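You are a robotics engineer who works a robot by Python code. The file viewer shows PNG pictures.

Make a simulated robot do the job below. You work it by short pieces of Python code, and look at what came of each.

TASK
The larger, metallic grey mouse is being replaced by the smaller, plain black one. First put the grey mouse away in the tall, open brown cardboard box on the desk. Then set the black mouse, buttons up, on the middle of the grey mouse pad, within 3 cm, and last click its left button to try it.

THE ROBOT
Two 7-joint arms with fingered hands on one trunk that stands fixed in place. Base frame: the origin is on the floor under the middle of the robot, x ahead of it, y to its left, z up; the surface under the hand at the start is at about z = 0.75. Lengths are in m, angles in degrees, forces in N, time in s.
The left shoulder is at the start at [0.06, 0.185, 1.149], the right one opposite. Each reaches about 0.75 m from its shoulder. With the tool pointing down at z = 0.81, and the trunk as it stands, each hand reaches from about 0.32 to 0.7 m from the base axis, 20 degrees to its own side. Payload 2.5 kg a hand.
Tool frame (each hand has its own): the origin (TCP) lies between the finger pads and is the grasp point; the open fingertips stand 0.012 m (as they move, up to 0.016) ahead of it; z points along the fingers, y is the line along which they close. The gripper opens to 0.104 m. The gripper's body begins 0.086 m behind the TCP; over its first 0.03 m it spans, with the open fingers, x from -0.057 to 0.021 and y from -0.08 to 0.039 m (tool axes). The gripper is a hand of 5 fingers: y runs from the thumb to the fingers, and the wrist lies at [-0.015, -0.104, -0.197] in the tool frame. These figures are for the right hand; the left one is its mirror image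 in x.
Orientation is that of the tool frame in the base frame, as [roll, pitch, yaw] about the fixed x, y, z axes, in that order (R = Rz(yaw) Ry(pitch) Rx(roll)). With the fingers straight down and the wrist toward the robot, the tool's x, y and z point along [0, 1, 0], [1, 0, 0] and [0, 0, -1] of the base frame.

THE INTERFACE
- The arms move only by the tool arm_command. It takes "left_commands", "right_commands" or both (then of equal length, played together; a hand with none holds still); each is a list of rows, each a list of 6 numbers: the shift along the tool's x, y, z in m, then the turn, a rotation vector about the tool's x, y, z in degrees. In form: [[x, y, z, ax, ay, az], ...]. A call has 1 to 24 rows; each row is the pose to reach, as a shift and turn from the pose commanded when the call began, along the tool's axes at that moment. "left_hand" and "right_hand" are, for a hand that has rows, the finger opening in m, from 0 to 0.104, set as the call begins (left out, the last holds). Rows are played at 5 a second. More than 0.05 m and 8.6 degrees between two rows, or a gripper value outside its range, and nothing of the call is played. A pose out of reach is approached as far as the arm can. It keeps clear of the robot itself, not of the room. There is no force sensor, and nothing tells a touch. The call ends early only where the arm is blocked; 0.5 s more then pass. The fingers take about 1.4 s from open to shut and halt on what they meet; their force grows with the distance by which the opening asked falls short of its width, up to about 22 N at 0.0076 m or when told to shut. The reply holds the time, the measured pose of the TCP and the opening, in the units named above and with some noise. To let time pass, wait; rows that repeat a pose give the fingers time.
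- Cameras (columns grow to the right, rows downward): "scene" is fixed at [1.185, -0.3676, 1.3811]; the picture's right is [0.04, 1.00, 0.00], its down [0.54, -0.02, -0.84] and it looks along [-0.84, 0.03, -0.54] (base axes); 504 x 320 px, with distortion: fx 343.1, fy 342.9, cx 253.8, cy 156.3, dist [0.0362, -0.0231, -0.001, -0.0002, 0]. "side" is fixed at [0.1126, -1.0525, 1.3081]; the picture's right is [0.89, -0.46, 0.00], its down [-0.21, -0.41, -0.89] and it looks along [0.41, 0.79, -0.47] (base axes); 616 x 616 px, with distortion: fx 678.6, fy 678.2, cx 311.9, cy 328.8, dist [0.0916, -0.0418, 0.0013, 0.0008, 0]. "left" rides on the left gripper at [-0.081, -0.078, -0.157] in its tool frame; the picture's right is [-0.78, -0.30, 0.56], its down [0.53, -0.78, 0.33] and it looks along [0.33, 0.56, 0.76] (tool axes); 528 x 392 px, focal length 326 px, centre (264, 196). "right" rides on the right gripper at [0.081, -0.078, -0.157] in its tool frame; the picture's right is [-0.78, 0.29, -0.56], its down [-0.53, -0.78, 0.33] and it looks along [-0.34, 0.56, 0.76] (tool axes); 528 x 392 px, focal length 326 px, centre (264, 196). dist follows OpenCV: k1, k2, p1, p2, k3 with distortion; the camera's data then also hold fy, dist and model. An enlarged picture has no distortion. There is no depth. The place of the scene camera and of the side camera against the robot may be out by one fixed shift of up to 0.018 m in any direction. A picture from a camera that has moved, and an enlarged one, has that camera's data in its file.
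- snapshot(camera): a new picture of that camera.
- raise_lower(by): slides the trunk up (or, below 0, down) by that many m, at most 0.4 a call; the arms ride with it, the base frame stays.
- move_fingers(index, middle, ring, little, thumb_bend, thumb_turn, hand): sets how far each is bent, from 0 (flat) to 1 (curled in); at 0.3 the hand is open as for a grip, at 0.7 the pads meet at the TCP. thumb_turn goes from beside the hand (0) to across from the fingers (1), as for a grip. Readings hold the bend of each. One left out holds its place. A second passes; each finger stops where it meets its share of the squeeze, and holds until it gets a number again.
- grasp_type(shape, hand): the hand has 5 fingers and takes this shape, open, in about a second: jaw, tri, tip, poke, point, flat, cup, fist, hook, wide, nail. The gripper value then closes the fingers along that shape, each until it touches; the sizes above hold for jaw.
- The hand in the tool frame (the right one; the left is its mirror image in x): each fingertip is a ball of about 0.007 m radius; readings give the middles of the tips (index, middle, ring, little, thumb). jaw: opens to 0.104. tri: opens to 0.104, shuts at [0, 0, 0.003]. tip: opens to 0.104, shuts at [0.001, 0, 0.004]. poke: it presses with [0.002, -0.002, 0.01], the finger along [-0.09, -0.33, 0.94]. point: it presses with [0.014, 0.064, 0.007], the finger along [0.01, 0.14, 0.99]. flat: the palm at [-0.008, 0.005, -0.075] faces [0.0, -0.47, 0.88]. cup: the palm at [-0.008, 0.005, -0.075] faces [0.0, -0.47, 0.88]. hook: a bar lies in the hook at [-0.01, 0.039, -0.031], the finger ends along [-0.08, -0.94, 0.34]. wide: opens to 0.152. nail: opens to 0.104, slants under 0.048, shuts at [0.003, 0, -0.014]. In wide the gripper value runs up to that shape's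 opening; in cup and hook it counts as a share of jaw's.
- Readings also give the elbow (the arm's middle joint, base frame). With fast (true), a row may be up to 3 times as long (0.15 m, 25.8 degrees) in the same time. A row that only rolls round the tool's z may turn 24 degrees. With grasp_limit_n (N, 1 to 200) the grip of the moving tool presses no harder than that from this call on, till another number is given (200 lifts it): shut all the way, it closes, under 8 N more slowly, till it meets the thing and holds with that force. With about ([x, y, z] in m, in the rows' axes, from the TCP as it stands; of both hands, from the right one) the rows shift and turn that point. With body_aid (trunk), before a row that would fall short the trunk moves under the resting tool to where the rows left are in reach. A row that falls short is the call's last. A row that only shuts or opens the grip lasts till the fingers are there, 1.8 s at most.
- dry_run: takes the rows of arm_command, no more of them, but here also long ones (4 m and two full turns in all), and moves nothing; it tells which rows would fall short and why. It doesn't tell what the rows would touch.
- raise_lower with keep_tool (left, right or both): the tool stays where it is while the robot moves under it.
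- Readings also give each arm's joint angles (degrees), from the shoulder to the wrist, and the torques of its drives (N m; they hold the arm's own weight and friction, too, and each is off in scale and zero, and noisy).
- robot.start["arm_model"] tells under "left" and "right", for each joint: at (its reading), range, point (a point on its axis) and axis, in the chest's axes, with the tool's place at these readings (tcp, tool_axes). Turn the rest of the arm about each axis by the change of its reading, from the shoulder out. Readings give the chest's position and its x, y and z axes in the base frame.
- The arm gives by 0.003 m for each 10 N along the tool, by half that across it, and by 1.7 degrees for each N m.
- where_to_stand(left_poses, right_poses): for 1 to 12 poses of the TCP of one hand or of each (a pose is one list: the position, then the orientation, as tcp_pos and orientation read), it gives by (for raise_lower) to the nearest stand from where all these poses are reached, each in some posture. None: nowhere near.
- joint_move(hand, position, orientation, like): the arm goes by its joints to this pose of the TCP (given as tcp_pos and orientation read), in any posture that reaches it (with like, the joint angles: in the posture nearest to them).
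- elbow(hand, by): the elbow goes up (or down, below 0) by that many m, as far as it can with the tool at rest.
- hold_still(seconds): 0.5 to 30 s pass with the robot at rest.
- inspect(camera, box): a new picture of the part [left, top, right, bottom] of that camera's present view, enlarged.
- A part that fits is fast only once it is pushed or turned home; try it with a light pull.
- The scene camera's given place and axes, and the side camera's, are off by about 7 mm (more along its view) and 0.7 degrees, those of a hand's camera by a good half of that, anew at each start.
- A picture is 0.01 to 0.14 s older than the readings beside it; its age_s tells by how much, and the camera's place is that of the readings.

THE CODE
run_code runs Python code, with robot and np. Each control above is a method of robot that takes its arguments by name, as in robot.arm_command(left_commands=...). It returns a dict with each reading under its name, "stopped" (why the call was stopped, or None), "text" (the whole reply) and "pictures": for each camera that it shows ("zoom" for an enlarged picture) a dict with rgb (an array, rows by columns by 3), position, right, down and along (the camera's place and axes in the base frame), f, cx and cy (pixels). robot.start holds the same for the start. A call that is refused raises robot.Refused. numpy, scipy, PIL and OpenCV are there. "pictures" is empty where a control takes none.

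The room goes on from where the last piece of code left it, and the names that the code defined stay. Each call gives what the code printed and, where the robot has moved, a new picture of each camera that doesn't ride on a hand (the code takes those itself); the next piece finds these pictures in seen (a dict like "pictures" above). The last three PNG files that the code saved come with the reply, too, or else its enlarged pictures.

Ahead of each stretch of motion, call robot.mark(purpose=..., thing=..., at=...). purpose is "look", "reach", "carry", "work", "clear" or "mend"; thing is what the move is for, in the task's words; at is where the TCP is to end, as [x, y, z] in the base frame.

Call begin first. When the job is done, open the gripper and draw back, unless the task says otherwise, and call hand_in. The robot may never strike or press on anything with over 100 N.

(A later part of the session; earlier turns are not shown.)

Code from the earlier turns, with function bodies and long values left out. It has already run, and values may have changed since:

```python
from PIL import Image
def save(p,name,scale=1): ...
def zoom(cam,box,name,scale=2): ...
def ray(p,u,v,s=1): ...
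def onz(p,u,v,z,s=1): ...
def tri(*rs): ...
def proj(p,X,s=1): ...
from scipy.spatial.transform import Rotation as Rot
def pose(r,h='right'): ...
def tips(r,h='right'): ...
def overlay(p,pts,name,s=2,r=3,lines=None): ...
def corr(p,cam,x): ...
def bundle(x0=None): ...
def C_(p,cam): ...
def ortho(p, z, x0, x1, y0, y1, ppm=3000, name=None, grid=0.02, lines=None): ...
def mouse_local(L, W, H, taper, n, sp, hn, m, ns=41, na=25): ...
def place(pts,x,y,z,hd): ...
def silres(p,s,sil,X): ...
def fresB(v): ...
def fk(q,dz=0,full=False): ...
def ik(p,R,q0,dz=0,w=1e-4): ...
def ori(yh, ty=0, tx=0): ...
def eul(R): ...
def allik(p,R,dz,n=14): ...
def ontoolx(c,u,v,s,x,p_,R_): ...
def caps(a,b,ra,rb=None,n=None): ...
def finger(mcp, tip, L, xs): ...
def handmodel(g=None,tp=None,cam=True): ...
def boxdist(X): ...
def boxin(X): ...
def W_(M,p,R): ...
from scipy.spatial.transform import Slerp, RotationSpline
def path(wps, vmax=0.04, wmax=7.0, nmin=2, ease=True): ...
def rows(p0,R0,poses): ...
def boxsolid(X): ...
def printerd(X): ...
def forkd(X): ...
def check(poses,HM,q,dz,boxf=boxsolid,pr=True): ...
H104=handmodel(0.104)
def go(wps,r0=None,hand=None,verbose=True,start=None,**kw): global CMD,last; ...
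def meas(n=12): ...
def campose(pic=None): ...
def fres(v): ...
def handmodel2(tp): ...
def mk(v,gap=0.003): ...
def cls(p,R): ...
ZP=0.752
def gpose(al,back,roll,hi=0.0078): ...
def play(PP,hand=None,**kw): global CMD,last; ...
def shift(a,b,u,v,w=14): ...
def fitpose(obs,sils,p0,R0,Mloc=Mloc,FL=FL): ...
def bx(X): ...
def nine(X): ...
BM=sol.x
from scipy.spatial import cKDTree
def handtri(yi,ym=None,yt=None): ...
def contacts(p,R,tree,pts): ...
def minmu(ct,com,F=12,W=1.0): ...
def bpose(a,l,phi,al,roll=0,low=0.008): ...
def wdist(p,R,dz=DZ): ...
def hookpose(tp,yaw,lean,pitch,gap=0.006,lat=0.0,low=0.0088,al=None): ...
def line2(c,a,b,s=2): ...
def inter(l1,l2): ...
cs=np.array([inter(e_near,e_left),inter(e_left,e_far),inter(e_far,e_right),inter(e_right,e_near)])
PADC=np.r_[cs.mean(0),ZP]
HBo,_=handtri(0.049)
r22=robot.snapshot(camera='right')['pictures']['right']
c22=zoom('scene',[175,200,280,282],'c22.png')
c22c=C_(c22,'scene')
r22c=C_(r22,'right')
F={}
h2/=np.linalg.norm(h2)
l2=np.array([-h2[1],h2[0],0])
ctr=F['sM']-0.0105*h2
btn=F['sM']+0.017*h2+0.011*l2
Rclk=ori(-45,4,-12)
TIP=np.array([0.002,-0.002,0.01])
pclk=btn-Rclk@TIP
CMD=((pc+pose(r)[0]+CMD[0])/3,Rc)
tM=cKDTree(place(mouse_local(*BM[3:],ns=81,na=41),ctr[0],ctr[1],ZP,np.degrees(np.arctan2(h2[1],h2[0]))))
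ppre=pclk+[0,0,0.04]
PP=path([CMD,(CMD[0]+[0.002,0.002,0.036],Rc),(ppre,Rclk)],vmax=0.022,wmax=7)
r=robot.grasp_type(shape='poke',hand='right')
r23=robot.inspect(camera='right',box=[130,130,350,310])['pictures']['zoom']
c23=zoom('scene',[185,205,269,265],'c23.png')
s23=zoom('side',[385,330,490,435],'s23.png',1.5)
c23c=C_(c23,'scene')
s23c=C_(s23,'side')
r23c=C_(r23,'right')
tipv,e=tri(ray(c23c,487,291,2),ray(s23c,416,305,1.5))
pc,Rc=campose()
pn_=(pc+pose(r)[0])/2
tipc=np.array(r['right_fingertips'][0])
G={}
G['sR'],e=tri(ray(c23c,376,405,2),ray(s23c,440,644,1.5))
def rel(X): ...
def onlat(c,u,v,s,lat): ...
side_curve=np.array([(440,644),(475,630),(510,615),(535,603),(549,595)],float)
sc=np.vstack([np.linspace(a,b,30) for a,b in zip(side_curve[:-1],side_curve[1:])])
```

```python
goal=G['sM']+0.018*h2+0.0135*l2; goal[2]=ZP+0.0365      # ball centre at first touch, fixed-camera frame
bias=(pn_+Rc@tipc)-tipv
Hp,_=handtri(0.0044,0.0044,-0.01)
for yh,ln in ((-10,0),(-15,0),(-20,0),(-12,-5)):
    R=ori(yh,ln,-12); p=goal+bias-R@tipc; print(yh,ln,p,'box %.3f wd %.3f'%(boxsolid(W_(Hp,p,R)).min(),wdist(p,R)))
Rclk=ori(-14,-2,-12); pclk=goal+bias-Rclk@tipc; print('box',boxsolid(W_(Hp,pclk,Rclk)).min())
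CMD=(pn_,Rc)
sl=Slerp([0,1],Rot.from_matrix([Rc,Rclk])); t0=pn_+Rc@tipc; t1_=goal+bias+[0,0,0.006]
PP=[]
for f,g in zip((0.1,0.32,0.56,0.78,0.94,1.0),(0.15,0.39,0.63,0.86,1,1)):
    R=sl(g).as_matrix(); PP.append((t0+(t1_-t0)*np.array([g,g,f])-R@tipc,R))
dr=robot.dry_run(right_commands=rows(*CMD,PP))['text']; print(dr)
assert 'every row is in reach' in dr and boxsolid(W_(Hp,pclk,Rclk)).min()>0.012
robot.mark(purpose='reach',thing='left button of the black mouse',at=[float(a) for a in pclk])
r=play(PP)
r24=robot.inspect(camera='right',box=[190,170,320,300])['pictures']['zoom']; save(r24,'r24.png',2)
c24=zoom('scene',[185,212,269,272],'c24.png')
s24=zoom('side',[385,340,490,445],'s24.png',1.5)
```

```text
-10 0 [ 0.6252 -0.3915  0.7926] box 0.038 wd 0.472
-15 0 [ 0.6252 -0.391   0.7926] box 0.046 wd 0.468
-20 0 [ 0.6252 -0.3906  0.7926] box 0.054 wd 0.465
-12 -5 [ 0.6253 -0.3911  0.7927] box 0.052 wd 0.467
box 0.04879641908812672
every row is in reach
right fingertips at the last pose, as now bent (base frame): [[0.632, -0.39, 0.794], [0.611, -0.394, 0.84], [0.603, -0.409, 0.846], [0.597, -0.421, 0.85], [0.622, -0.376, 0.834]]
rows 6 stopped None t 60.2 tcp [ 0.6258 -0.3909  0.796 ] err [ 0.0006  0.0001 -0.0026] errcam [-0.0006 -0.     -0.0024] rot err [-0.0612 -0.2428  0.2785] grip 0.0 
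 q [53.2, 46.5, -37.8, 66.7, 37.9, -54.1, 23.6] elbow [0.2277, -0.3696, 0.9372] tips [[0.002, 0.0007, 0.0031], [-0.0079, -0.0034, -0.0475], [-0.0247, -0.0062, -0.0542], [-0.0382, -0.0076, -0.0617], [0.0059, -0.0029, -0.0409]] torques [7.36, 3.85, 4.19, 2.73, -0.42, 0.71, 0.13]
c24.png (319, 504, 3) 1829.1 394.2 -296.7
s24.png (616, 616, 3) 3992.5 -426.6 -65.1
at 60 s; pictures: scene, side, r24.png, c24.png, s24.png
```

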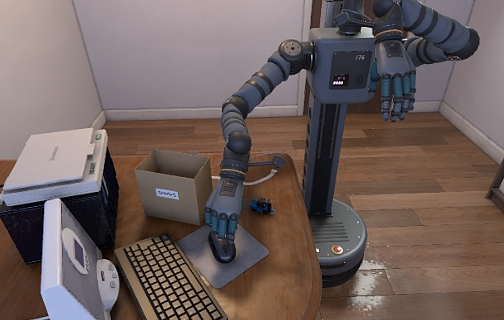

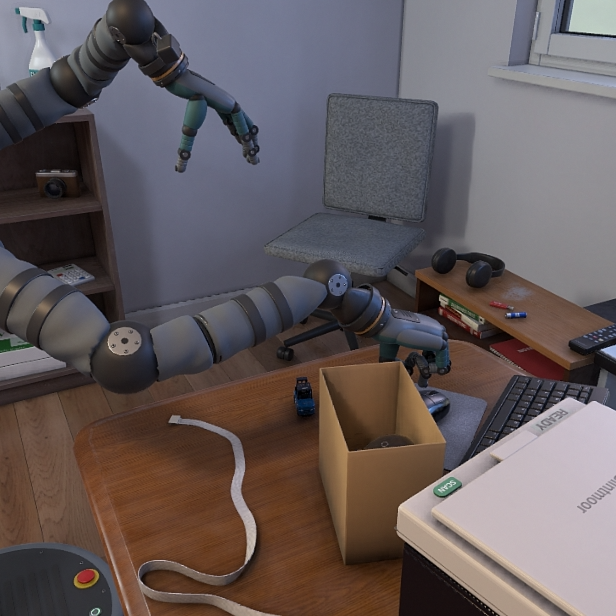

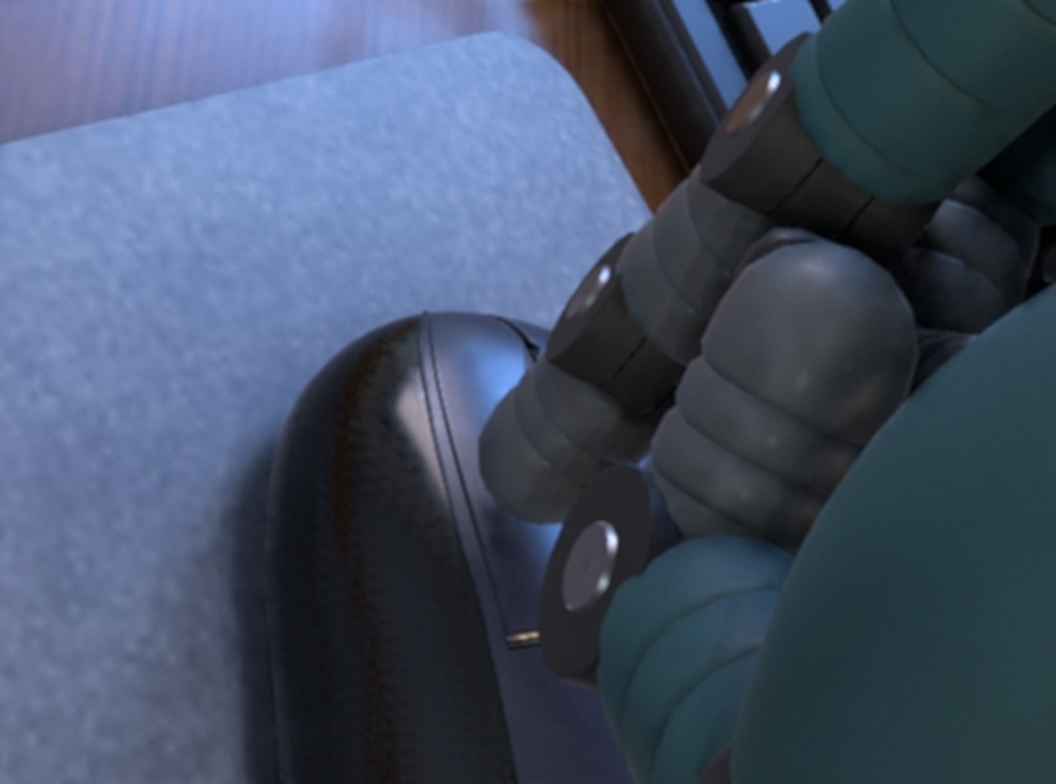

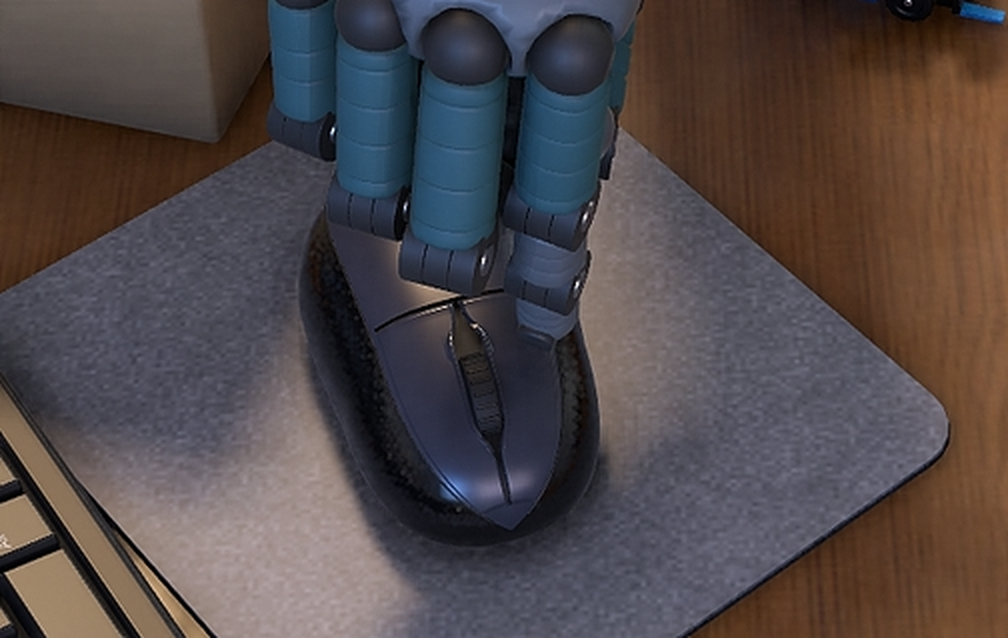

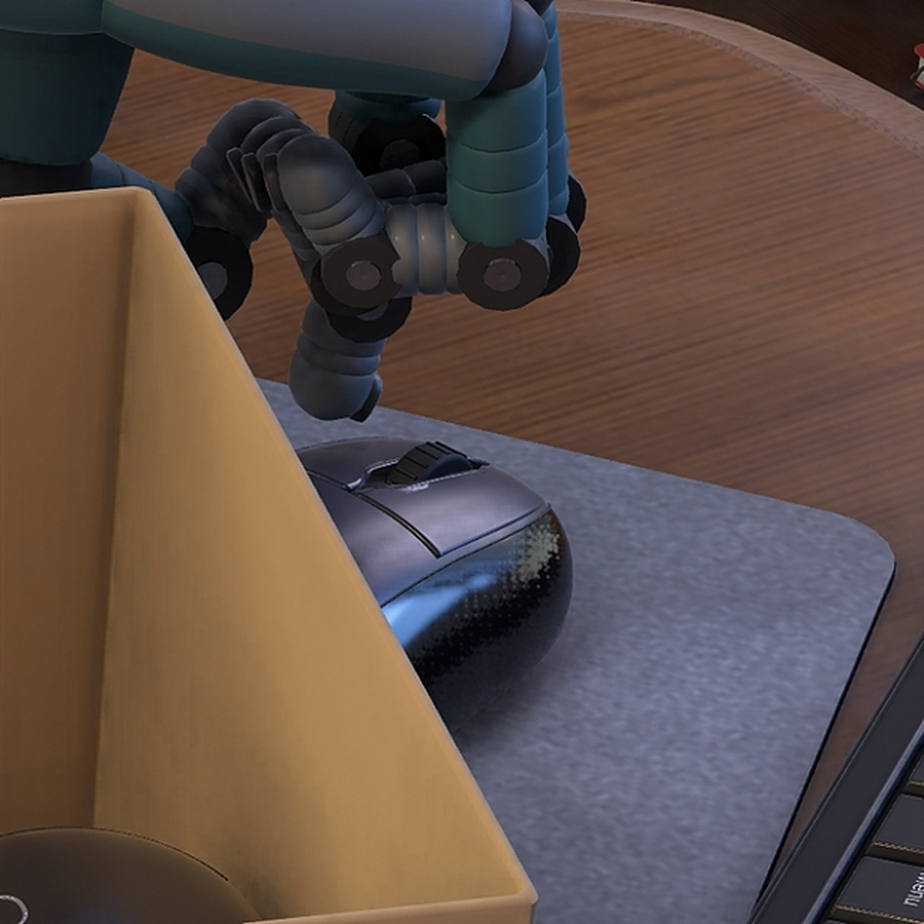

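```python
c24c=C_(c24,'scene'); s24c=C_(s24,'side')
tipv,e=tri(ray(c24c,547,309,2),ray(s24c,331,378,1.5)); print(rel(tipv),e)
pc,Rc=campose(); pn_=(pc+pose(r)[0])/2; print('by readings',rel(pn_+Rc@np.array(r['right_fingertips'][0])-bias))
goal=G['sM']+0.0185*h2+0.0125*l2; goal[2]=ZP+0.0367
d=goal-tipv; print(d)
assert np.linalg.norm(d)<0.014
CMD=(pn_,Rc); ptouch=pn_+d
robot.mark(purpose='work',thing='left button of the black mouse',at=[float(a) for a in ptouch-[0,0,0.003]])
PP=[(pn_+d*[0.8,0.8,0.25],Rc),(pn_+d*[1,1,0.7],Rc),(ptouch-[0,0,0.0012],Rc),(ptouch-[0,0,0.003],Rc)]
tq0=r['right_joint torques']
r=play(PP); print(np.array(r['right_joint torques'])-tq0)
r25=robot.inspect(camera='right',box=[190,170,320,300])['pictures']['zoom']; save(r25,'r25.png',2)
c25=zoom('scene',[185,212,269,272],'c25.png')
s25=zoom('side',[385,340,490,445],'s25.png',1.5)
```

```text
[0.0144 0.017  0.042 ] [0.0002, 0.0002]
by readings [0.015  0.0159 0.0397]
[ 0.0051 -0.0033 -0.0053]
rows 4 stopped None t 61.3 tcp [ 0.6296 -0.3931  0.7899] err [-0.0007  0.0012  0.0021] errcam [0.0005 0.0012 0.0026] rot err [-0.0086 -0.209  -0.0902] grip 0.0 
 q [53.7, 45.1, -38.0, 63.3, 37.9, -52.2, 22.2] elbow [0.2293, -0.3688, 0.935] tips [[0.002, 0.0007, 0.0031], [-0.0079, -0.0034, -0.0475], [-0.0247, -0.0062, -0.0542], [-0.0382, -0.0076, -0.0617], [0.0059, -0.0029, -0.0409]] torques [7.08, 3.02, 3.24, 2.02, -0.3, 0.5, 0.01]
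[-0.28 -0.83 -0.95 -0.71  0.12 -0.21 -0.12]
c25.png (319, 504, 3) 1829.1 394.2 -296.7
s25.png (616, 616, 3) 3992.5 -426.6 -65.1
at 61 s; pictures: scene, side, r25.png, c25.png, s25.png
```

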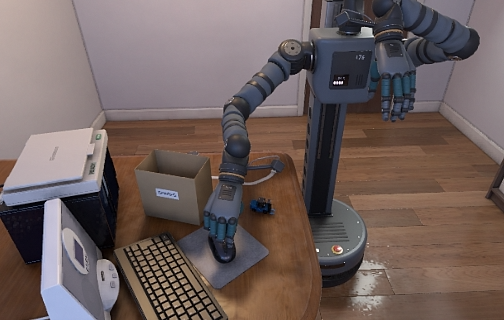

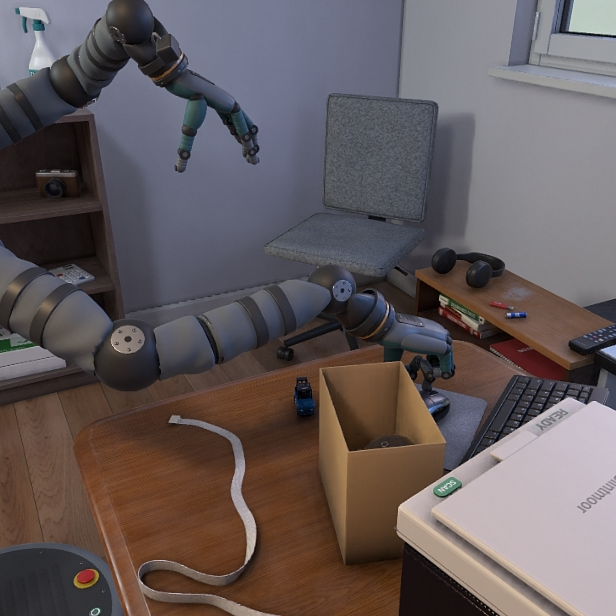

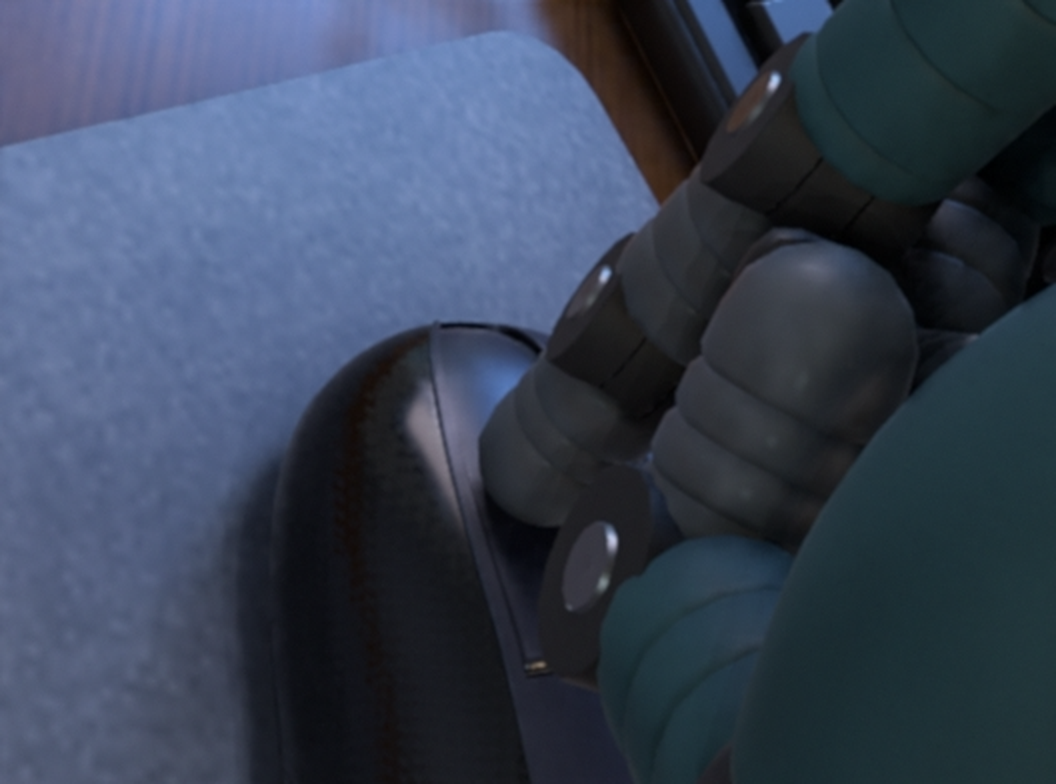

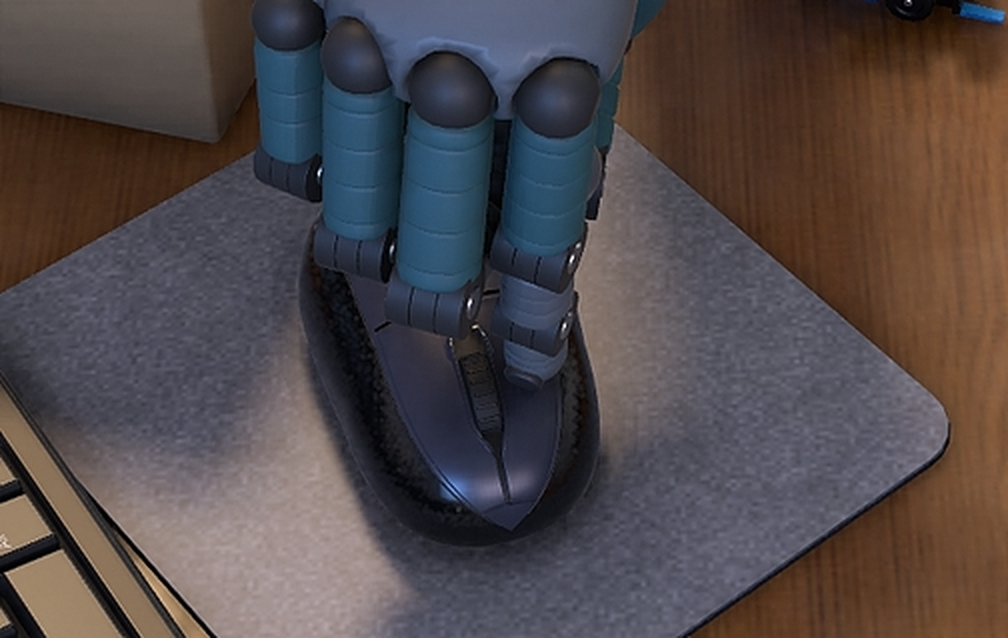

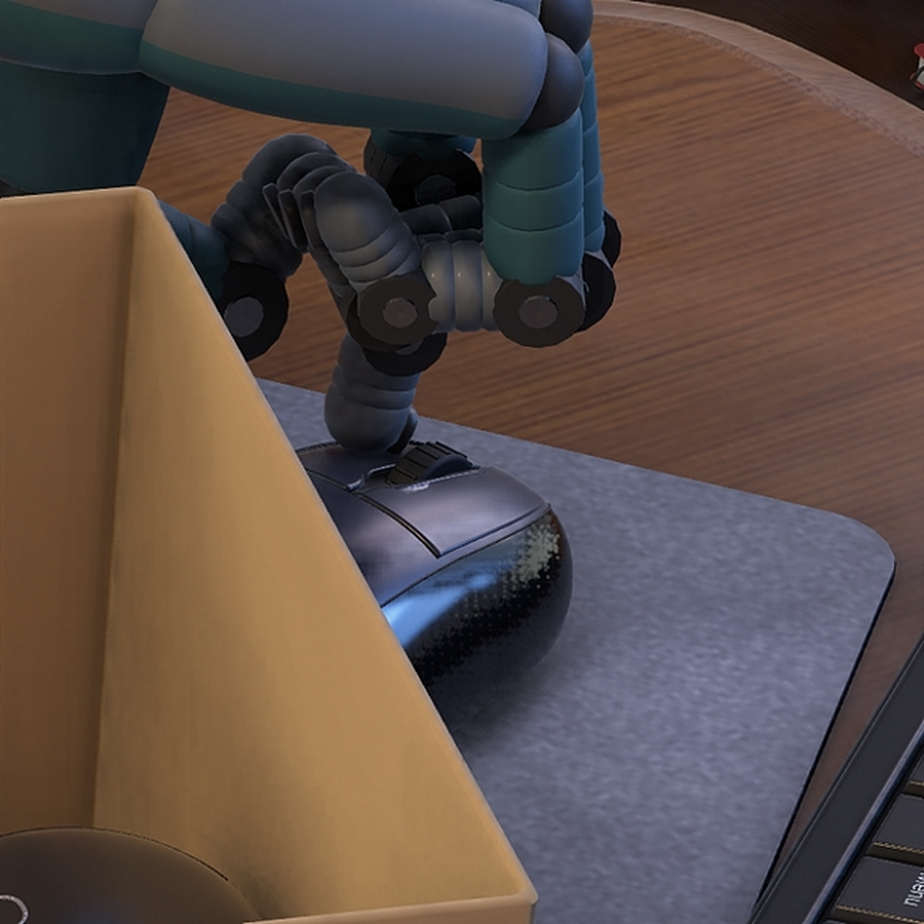

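```python
r=play([(CMD[0]-[0,0,0.0017],CMD[1])]*2); print(np.array(r['right_joint torques'])-tq0)
r26=robot.inspect(camera='right',box=[190,170,320,300])['pictures']['zoom']
c26=robot.inspect(camera='scene',box=[185,212,269,272])['pictures']['zoom']
s26=robot.inspect(camera='side',box=[385,340,490,445])['pictures']['zoom']
def strip(ps_,box,k,name):
    ims=[Image.fromarray(p['rgb']).crop(box).resize(((box[2]-box[0])*k,(box[3]-box[1])*k),Image.LANCZOS) for p in ps_]
    o=Image.new('RGB',(sum(i.width for i in ims),ims[0].height))
    for j,i in enumerate(ims): o.paste(i,(j*i.width,0))
    o.save(name)
strip([s24,s25,s26],(195,270,345,350),3,'a.png'); strip([c24,c25,c26],(205,165,305,275),4,'b.png'); strip([r24,r25,r26],(180,140,300,340),3,'c.png')
```

```text
rows 2 stopped None t 61.8 tcp [ 0.6312 -0.3924  0.7891] err [0.0009 0.0019 0.003 ] errcam [0.0011 0.002  0.0024] rot err [ 0.0786 -0.1993 -0.125 ] grip 0.0 
 q [53.5, 45.2, -37.9, 63.5, 37.8, -52.1, 22.3] elbow [0.228, -0.3686, 0.9372] tips [[0.0021, 0.0026, 0.0043], [-0.0079, -0.0034, -0.0475], [-0.0247, -0.0062, -0.0542], [-0.0382, -0.0076, -0.0617], [0.0059, -0.0029, -0.0409]] torques [6.21, 3.52, 3.06, 1.9, -0.29, 0.4, 0.03]
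[-1.15 -0.33 -1.13 -0.83  0.13 -0.31 -0.1 ]
at 62 s; pictures: scene, side, a.png, b.png, c.png
```

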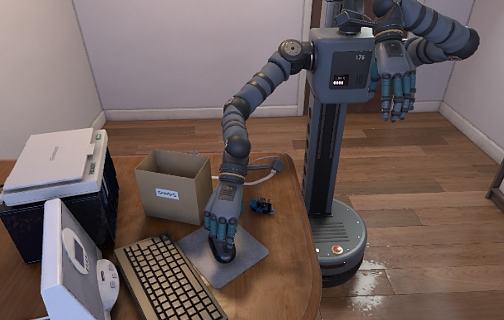

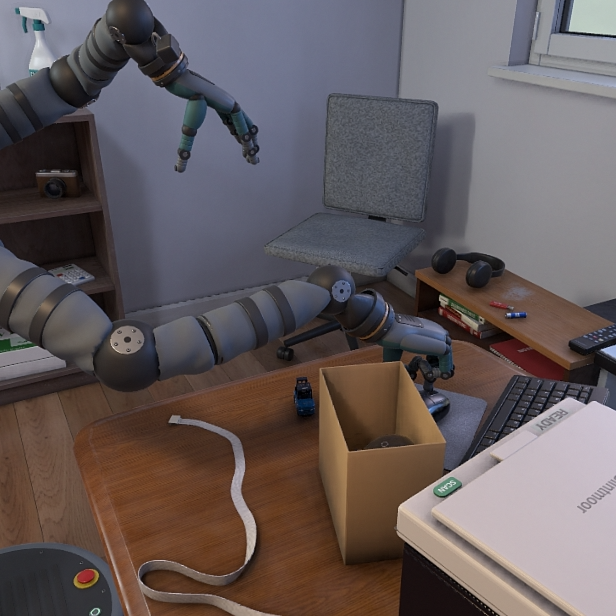

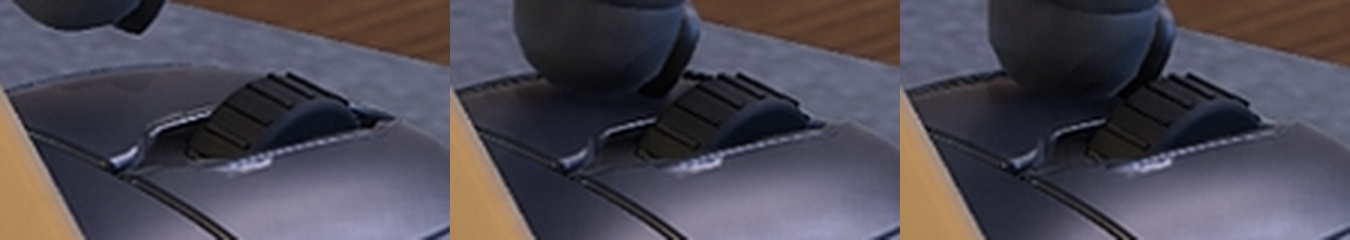

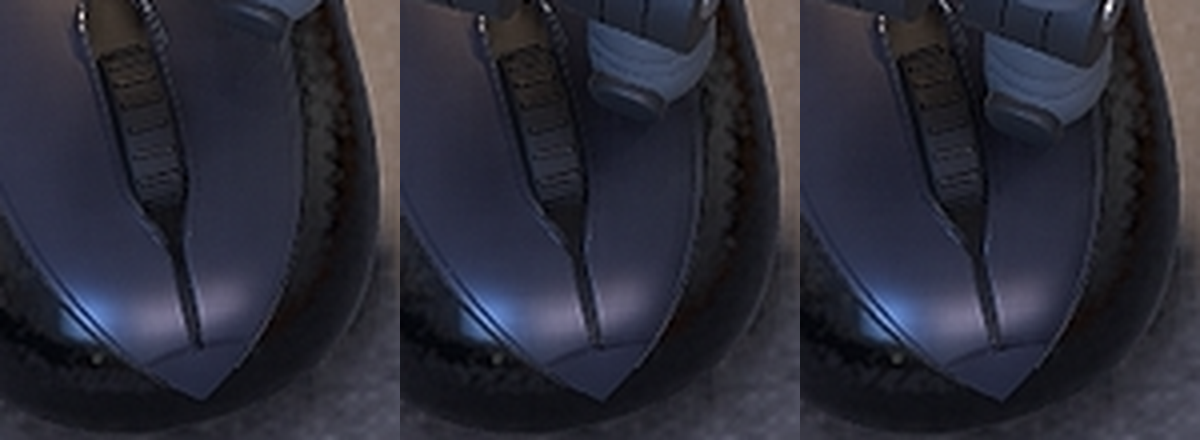

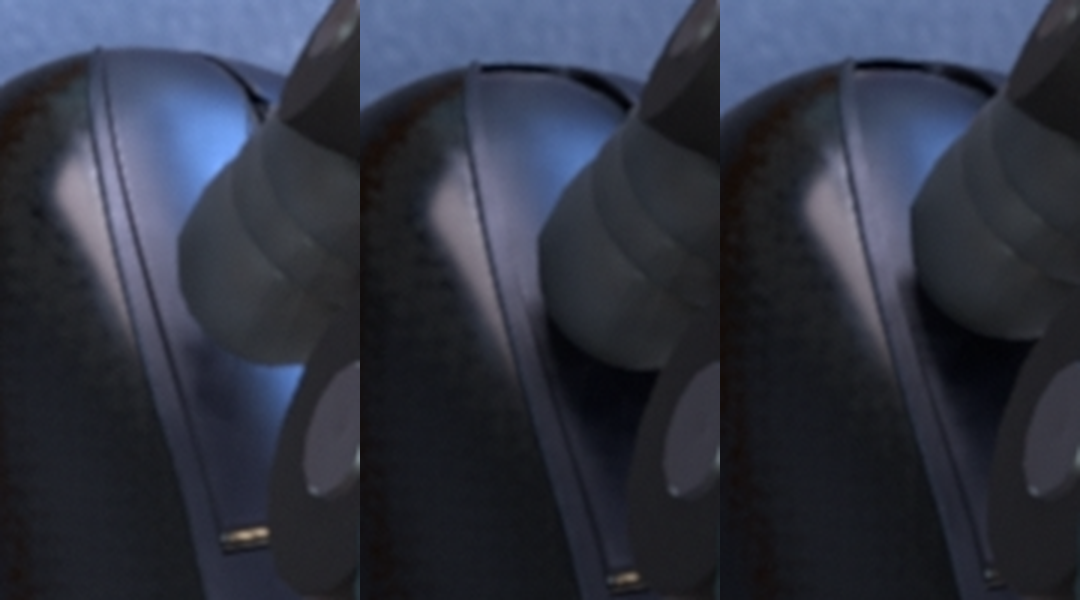

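```python
p0,R0c=CMD
pend=np.array([0.48,-0.35,0.98])
PP=[(p0+[0,0,0.012],R0c)]+path([(p0+[0,0,0.012],R0c),(p0+[-0.008,0.004,0.06],R0c),(pend,R0c)],vmax=0.04)[0:]
cl_=[boxsolid(W_(Hp,p,R)).min() for p,R in PP]; print(np.round(cl_,3),boxsolid(W_(H104,pend,R0c)).min())
dr=robot.dry_run(right_commands=rows(*CMD,PP))['text']; assert 'every row is in reach' in dr and min(cl_)>0.025
robot.mark(purpose='clear',thing='black mouse',at=[float(a) for a in pend])
r=play(PP)
r=robot.grasp_type(shape='jaw',hand='right'); print(r['right_grip_width'],r['right_shape'],r['clock'])
r27=robot.snapshot(camera='right')['pictures']['right']; save(r27,'r27.png',2)
c27=robot.inspect(camera='scene',box=[175,210,280,292])['pictures']['zoom']; overlay(C_(c27,'scene'),[PADC],'c27.png',2,4,lines=[np.c_[np.vstack([cs,cs[:1]]),np.full(5,ZP)]])
s27=robot.inspect(camera='side',box=[385,340,490,445])['pictures']['zoom']
c28=robot.inspect(camera='scene',box=[185,212,269,272])['pictures']['zoom']
strip([s24,s26,s27],(195,270,345,350),3,'a.png')
```

```text
[0.048 0.054 0.07  0.073 0.081 0.094 0.103 0.11  0.113] 0.11397300994313608
rows 9 stopped None t 64.5 tcp [ 0.4809 -0.3462  0.9793] err [ 0.0009  0.0038 -0.0007] errcam [ 0.0007  0.0055 -0.0009] rot err [ 0.0904 -0.094  -0.1399] grip 0.0 
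 q [60.0, 68.6, -27.3, 112.5, 54.9, -91.2, 38.8] elbow [0.1597, -0.4327, 1.0053] tips [[0.0022, 0.0003, 0.0034], [-0.0079, -0.0034, -0.0475], [-0.0247, -0.0062, -0.0542], [-0.0382, -0.0076, -0.0617], [0.0059, -0.0029, -0.0409]] torques [5.49, 2.63, 4.26, 0.24, -0.64, 0.57, 0.03]
0.0936 jaw 65.4
at 66 s; pictures: scene, side, r27.png, c27.png, a.png
```

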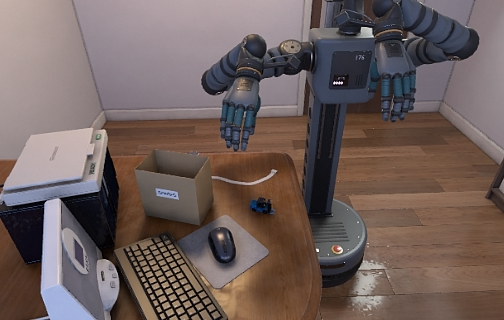

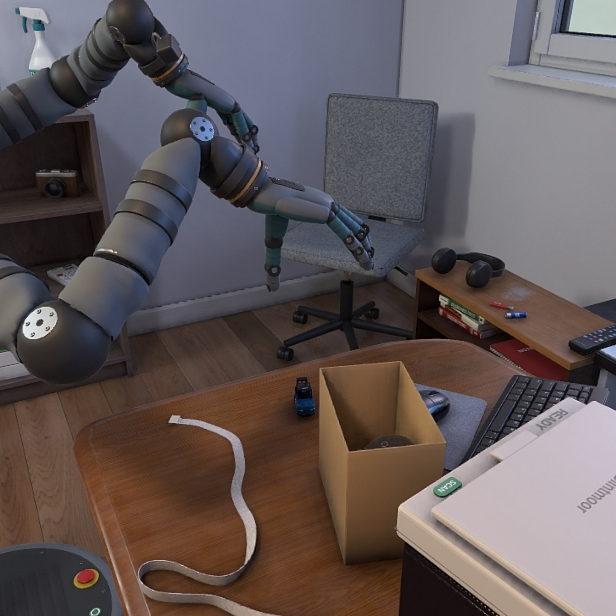

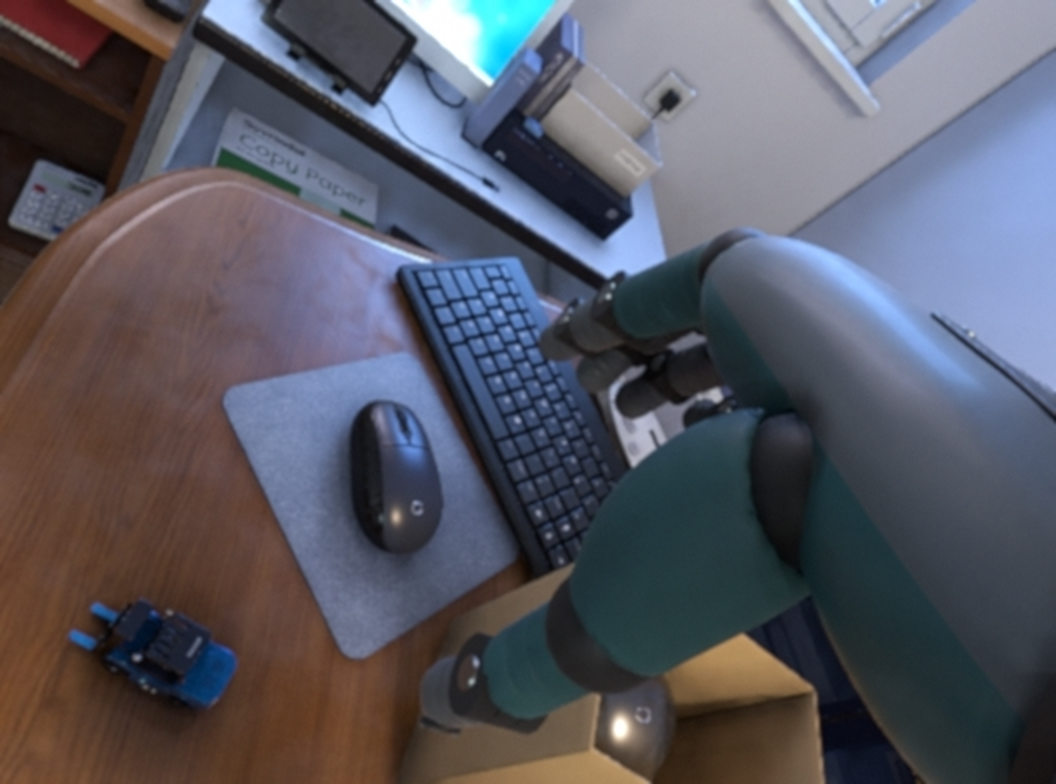

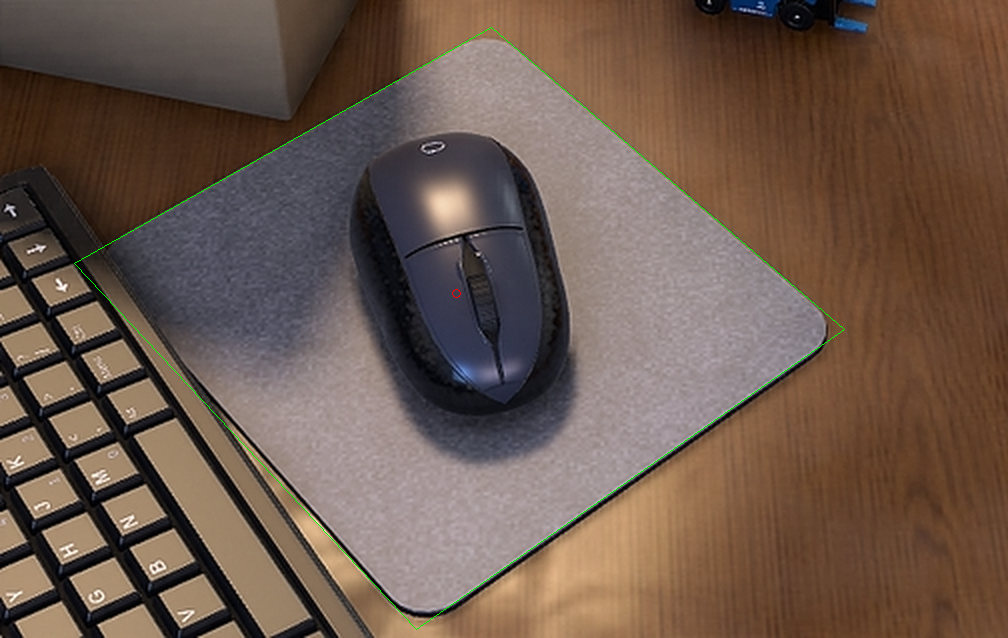

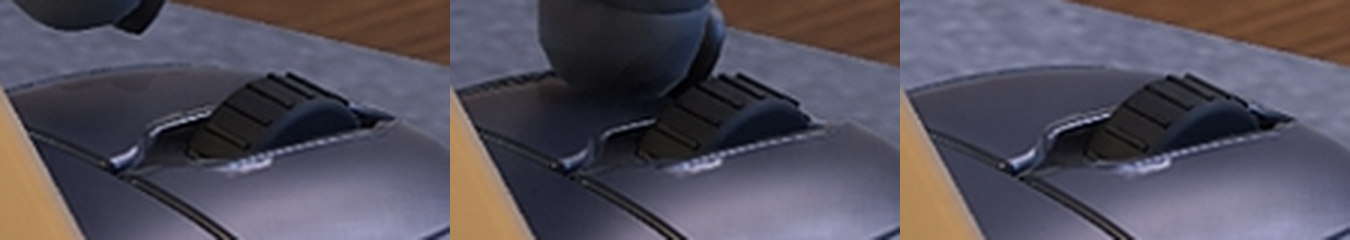

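Request:
hand_in()

```text
Handed in.
```

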